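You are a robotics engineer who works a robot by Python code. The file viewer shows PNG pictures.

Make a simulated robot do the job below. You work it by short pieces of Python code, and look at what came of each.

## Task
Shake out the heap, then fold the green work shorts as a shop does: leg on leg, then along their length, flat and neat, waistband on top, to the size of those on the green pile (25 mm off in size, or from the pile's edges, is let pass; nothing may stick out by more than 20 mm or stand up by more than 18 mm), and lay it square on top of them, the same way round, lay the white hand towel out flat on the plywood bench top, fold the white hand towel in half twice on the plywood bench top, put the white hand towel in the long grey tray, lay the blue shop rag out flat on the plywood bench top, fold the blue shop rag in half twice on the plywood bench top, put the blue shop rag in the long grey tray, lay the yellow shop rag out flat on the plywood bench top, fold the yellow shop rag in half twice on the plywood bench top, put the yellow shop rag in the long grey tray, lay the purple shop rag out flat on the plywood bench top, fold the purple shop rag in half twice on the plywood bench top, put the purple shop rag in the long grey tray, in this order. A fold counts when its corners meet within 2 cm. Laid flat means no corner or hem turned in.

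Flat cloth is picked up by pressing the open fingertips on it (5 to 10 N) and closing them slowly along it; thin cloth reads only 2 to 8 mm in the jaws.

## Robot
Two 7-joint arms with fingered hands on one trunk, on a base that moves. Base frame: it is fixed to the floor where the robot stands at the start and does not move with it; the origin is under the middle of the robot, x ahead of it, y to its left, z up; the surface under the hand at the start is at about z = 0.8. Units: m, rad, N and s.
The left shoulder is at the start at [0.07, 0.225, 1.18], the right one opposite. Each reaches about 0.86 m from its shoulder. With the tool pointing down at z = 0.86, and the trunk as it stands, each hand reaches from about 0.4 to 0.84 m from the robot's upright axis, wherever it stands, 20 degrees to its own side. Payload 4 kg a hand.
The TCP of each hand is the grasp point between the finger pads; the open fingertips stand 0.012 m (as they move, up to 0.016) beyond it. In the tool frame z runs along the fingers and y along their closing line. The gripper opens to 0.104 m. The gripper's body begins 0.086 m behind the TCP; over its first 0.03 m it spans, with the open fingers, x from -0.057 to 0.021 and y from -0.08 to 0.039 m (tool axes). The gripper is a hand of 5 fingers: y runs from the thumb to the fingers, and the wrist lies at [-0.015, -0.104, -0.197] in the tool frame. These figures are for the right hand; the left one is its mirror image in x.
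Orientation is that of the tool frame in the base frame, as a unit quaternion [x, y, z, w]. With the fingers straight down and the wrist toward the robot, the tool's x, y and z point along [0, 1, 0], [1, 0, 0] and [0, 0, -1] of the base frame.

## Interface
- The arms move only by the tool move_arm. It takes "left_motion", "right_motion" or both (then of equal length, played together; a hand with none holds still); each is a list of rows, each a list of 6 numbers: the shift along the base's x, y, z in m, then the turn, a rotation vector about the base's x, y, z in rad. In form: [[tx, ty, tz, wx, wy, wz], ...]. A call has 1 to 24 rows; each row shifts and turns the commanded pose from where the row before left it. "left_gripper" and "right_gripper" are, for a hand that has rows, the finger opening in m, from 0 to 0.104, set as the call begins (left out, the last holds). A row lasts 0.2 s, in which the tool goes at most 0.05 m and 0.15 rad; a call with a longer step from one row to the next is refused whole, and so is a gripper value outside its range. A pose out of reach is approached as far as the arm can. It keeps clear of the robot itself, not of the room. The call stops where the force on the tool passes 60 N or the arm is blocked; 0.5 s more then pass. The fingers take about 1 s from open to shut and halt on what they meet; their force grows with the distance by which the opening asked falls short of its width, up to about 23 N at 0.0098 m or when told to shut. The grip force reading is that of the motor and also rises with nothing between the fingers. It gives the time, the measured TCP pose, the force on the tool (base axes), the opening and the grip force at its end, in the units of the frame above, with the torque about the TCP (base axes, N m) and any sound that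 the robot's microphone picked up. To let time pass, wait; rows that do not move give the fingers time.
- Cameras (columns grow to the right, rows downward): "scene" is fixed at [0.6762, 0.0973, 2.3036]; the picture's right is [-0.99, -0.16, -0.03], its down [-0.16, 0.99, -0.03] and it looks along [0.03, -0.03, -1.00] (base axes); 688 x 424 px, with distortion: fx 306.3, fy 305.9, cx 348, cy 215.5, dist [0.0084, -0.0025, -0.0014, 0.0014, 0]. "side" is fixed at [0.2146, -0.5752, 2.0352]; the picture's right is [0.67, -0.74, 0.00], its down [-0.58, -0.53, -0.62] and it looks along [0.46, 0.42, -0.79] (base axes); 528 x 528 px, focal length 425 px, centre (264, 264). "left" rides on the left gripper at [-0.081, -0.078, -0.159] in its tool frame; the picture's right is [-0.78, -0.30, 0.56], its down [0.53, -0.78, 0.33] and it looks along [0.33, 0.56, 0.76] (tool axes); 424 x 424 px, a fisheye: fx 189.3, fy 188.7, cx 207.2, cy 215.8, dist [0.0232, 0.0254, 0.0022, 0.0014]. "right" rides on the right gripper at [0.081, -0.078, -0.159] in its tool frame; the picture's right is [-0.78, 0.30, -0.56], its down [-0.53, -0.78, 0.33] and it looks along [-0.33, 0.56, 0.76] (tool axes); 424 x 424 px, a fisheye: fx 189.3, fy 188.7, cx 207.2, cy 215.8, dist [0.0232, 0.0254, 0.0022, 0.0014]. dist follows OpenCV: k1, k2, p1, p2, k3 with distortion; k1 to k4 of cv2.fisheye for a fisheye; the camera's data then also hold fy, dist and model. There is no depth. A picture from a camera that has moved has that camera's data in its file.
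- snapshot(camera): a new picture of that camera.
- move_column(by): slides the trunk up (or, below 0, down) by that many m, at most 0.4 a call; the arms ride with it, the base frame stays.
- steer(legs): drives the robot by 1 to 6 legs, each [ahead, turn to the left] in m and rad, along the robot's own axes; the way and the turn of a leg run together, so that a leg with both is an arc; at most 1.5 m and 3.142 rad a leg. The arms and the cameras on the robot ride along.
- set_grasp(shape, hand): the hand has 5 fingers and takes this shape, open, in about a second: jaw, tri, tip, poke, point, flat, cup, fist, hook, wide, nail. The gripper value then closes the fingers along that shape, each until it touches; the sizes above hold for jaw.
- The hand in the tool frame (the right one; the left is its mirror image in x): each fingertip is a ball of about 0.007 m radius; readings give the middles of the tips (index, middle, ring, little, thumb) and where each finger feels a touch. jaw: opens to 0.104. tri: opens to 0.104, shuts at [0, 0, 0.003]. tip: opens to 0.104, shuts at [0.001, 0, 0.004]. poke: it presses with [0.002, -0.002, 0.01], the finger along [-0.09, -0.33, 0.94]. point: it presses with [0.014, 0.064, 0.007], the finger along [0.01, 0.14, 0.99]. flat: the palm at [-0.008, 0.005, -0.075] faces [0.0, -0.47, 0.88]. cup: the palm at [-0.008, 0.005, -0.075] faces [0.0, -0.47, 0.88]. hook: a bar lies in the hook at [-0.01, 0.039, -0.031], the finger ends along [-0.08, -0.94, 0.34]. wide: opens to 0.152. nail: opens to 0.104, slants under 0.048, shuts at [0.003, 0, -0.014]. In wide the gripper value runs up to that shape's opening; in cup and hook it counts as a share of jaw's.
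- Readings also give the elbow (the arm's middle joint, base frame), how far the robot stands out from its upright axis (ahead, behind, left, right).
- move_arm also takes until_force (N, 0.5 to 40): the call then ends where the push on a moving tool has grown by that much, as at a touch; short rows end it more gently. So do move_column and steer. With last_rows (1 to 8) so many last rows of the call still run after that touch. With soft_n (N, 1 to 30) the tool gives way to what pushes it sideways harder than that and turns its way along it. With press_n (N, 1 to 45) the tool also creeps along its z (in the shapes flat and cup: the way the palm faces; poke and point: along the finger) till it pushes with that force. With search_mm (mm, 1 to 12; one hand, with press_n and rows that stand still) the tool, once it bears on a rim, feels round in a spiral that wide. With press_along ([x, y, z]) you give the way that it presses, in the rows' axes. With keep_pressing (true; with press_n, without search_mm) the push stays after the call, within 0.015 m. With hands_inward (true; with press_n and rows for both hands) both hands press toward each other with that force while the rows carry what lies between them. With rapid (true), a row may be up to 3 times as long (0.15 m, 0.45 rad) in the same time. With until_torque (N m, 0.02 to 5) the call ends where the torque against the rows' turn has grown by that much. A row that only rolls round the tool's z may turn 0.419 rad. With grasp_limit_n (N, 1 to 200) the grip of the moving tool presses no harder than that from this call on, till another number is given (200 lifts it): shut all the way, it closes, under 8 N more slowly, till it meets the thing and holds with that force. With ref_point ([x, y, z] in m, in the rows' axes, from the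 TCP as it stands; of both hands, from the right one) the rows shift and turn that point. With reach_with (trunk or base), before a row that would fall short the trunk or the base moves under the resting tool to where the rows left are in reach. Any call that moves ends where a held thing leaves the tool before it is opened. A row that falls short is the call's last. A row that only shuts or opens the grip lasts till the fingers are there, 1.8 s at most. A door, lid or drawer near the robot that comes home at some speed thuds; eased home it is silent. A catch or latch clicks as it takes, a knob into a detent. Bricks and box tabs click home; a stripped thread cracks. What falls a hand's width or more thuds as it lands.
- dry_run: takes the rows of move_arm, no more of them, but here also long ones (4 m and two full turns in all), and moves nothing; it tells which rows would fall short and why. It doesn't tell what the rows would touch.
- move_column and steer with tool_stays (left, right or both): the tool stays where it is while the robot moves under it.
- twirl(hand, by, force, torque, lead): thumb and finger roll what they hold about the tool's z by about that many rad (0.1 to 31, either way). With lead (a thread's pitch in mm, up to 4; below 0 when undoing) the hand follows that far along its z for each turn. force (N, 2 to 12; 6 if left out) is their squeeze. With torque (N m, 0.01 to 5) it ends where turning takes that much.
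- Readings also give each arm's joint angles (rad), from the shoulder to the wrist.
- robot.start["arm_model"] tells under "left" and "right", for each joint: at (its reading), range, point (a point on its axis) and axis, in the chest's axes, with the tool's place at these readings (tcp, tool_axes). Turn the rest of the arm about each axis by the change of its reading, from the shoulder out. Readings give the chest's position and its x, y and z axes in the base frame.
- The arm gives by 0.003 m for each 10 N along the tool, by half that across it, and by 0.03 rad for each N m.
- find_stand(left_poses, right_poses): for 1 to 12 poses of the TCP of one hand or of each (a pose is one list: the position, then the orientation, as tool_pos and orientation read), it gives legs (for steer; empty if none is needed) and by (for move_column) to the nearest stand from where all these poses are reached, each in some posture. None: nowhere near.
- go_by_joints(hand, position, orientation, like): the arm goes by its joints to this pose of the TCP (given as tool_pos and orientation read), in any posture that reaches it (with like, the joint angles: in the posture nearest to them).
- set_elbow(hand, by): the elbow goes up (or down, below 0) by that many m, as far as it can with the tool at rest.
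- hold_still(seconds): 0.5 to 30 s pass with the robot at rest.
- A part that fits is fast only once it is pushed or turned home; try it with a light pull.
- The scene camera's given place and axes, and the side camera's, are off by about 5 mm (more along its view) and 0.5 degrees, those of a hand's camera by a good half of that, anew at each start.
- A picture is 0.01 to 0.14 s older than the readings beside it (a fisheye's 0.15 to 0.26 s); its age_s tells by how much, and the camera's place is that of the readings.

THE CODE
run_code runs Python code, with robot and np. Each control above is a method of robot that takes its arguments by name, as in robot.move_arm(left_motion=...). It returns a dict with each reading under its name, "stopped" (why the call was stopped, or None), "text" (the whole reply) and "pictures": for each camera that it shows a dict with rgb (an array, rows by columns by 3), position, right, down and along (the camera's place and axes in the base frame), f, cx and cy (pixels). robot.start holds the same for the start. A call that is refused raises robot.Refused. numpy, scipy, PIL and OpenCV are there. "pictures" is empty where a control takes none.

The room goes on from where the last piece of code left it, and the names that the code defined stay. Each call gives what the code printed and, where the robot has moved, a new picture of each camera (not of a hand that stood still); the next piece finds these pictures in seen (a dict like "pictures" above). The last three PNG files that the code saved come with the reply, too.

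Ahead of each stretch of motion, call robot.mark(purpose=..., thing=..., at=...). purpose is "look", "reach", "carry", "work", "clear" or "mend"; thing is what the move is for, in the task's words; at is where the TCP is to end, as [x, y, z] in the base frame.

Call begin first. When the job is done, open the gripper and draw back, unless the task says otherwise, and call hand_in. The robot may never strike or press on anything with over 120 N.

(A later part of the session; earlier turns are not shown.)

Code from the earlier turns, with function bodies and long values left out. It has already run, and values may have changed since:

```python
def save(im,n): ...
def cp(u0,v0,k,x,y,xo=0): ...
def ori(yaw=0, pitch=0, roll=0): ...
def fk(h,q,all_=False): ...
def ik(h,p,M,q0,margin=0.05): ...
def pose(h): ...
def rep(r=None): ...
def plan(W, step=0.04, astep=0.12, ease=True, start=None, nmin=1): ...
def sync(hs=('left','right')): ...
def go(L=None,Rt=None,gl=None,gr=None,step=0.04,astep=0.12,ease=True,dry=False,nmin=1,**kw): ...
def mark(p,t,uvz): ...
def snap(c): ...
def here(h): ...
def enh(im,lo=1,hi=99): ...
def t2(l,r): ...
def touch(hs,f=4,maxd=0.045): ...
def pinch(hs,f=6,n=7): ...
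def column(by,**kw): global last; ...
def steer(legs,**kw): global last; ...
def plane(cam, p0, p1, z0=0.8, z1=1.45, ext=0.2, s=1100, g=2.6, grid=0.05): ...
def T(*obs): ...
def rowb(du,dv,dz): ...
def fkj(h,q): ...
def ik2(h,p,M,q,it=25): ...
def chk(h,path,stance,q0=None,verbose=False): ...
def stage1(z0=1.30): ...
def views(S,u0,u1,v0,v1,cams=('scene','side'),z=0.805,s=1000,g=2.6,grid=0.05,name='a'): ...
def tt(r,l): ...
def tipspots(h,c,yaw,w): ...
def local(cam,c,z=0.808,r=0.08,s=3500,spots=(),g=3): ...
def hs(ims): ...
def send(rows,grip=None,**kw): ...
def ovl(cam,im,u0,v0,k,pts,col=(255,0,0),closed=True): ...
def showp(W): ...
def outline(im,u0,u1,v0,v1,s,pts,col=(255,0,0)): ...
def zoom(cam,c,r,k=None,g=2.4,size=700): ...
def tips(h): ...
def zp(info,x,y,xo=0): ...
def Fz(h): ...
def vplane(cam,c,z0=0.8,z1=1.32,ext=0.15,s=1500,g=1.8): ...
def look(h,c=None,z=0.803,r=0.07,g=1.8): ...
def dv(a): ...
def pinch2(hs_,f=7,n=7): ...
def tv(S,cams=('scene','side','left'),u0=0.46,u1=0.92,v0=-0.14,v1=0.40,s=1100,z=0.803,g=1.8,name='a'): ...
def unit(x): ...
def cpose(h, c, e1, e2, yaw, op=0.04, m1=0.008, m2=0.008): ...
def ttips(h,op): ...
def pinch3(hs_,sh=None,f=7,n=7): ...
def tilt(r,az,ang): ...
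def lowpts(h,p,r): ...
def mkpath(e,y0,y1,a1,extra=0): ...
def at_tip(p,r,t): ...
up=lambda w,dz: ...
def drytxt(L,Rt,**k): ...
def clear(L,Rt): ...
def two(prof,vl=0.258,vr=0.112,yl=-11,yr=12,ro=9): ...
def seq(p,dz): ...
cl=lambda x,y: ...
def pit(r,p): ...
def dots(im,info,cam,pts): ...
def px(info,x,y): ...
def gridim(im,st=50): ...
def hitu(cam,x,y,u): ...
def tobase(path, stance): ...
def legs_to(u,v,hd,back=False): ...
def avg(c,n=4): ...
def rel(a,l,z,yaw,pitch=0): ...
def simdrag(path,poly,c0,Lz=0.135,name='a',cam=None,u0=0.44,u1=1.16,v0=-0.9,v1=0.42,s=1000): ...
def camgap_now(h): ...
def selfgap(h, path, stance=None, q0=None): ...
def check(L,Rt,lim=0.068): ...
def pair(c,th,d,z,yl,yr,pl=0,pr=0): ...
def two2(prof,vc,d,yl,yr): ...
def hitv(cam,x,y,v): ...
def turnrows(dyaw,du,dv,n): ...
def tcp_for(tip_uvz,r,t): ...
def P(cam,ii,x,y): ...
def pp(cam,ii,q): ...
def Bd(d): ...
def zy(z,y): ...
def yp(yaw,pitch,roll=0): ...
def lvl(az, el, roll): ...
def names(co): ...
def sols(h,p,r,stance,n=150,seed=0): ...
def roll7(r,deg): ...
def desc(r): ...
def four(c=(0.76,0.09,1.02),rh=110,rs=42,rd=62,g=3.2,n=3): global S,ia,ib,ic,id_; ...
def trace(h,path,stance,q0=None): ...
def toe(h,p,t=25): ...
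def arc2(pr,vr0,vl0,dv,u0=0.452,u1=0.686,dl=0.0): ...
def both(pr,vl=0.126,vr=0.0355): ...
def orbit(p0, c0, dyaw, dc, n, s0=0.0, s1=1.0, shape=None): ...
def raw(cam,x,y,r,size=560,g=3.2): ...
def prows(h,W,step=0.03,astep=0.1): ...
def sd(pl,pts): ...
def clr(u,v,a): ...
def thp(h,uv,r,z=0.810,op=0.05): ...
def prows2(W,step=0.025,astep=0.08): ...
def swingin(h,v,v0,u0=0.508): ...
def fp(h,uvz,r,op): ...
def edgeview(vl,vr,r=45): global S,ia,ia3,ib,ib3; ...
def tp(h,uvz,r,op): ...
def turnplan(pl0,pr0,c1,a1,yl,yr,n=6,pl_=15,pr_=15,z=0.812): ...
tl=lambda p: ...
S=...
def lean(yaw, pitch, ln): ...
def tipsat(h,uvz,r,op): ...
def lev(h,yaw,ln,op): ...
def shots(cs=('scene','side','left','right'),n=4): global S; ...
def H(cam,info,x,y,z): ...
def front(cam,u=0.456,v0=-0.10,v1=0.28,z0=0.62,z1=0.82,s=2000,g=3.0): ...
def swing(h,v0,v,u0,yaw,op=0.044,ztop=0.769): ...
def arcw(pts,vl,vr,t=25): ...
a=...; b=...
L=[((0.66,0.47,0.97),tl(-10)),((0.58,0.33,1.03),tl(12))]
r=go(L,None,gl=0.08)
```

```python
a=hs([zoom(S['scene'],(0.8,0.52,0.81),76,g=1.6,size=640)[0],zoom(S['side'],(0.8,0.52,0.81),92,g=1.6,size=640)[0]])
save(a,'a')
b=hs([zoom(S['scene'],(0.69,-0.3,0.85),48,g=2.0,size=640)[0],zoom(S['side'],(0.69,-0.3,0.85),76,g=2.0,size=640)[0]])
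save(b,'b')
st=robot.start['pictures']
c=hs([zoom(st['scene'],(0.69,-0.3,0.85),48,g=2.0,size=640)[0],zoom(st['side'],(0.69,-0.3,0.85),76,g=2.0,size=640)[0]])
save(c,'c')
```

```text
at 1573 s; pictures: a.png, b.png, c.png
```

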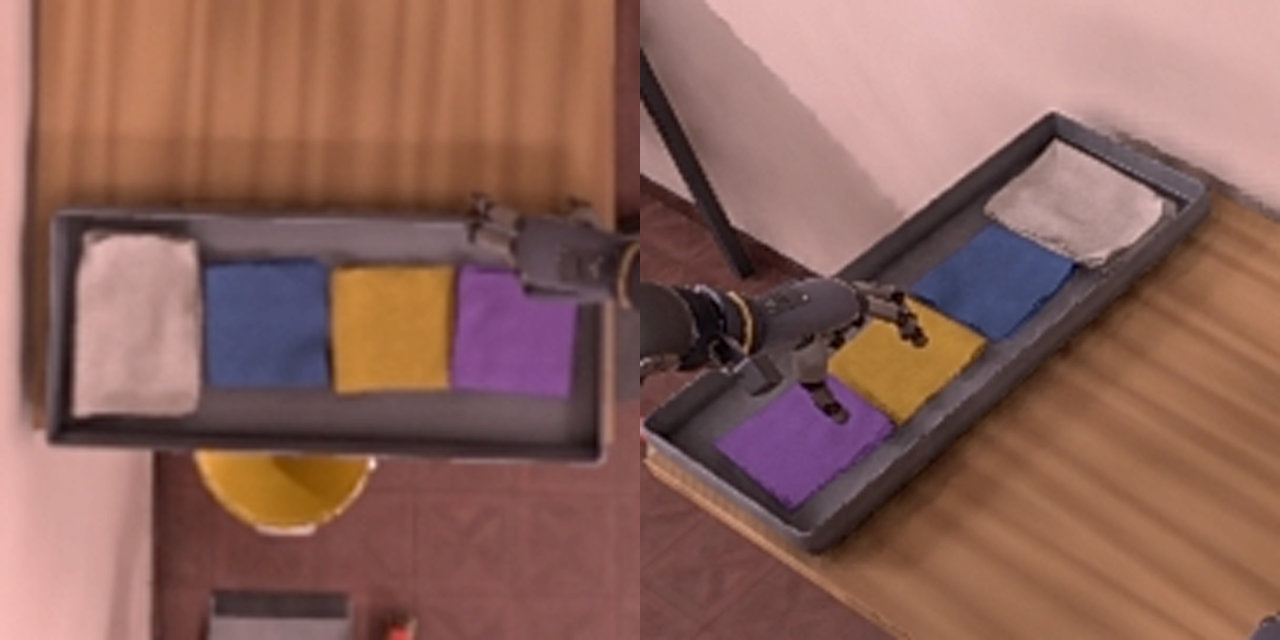

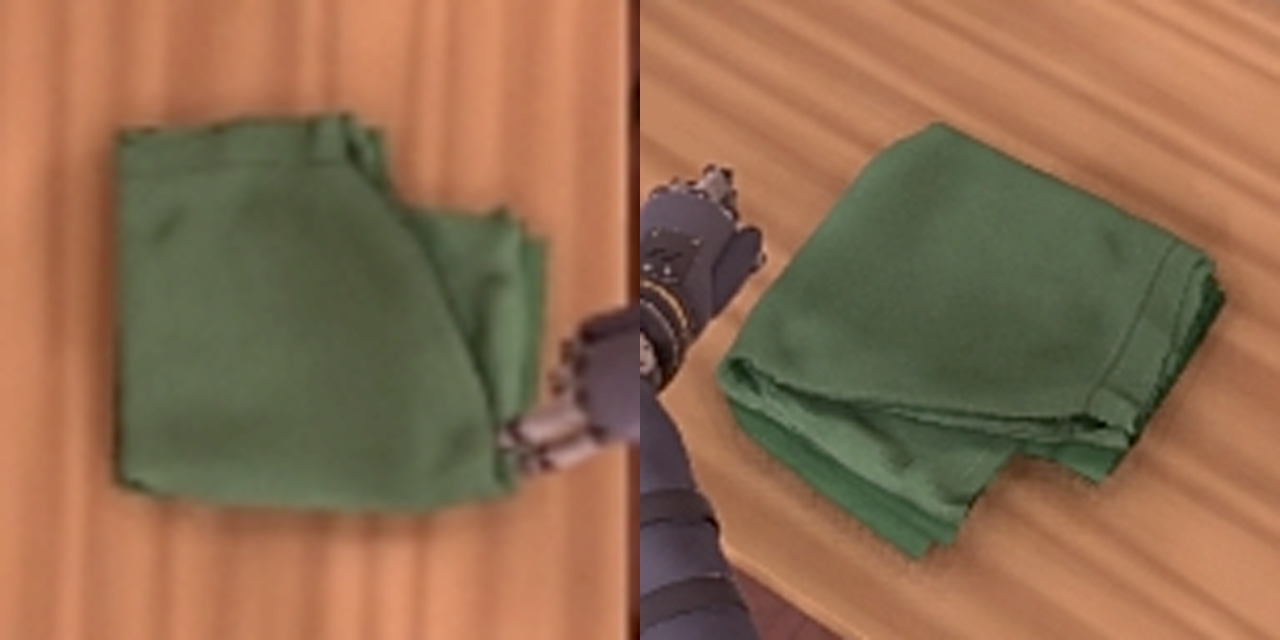

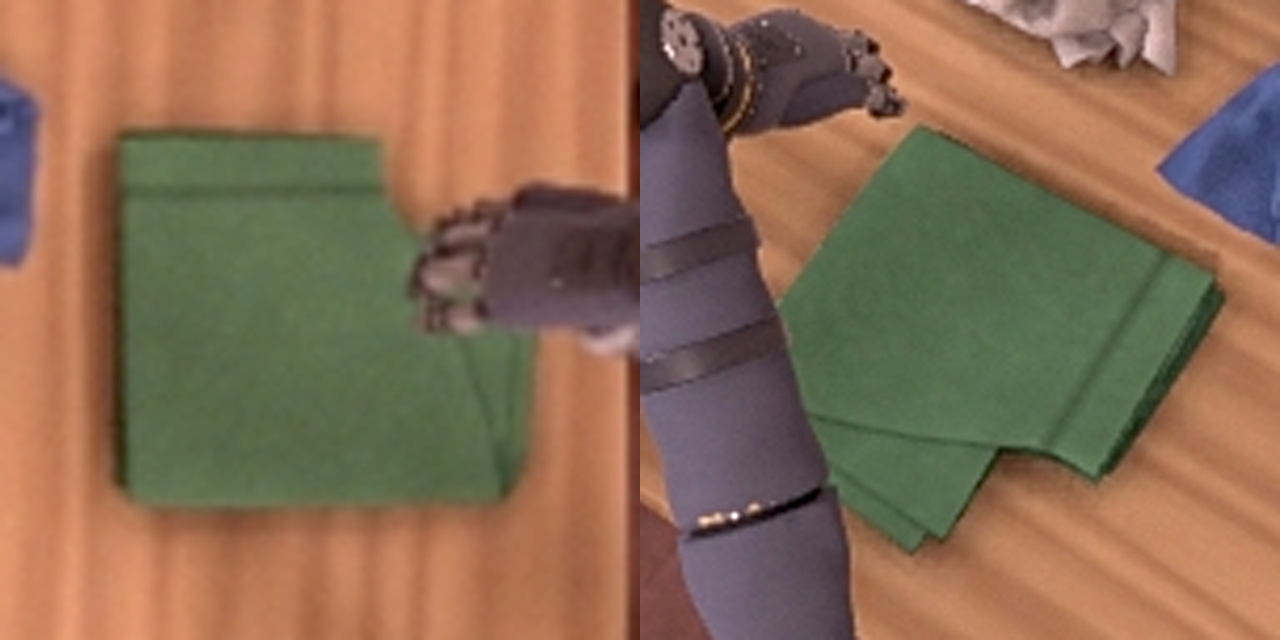

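Request:
hand_in()

```text
Handed in.
```

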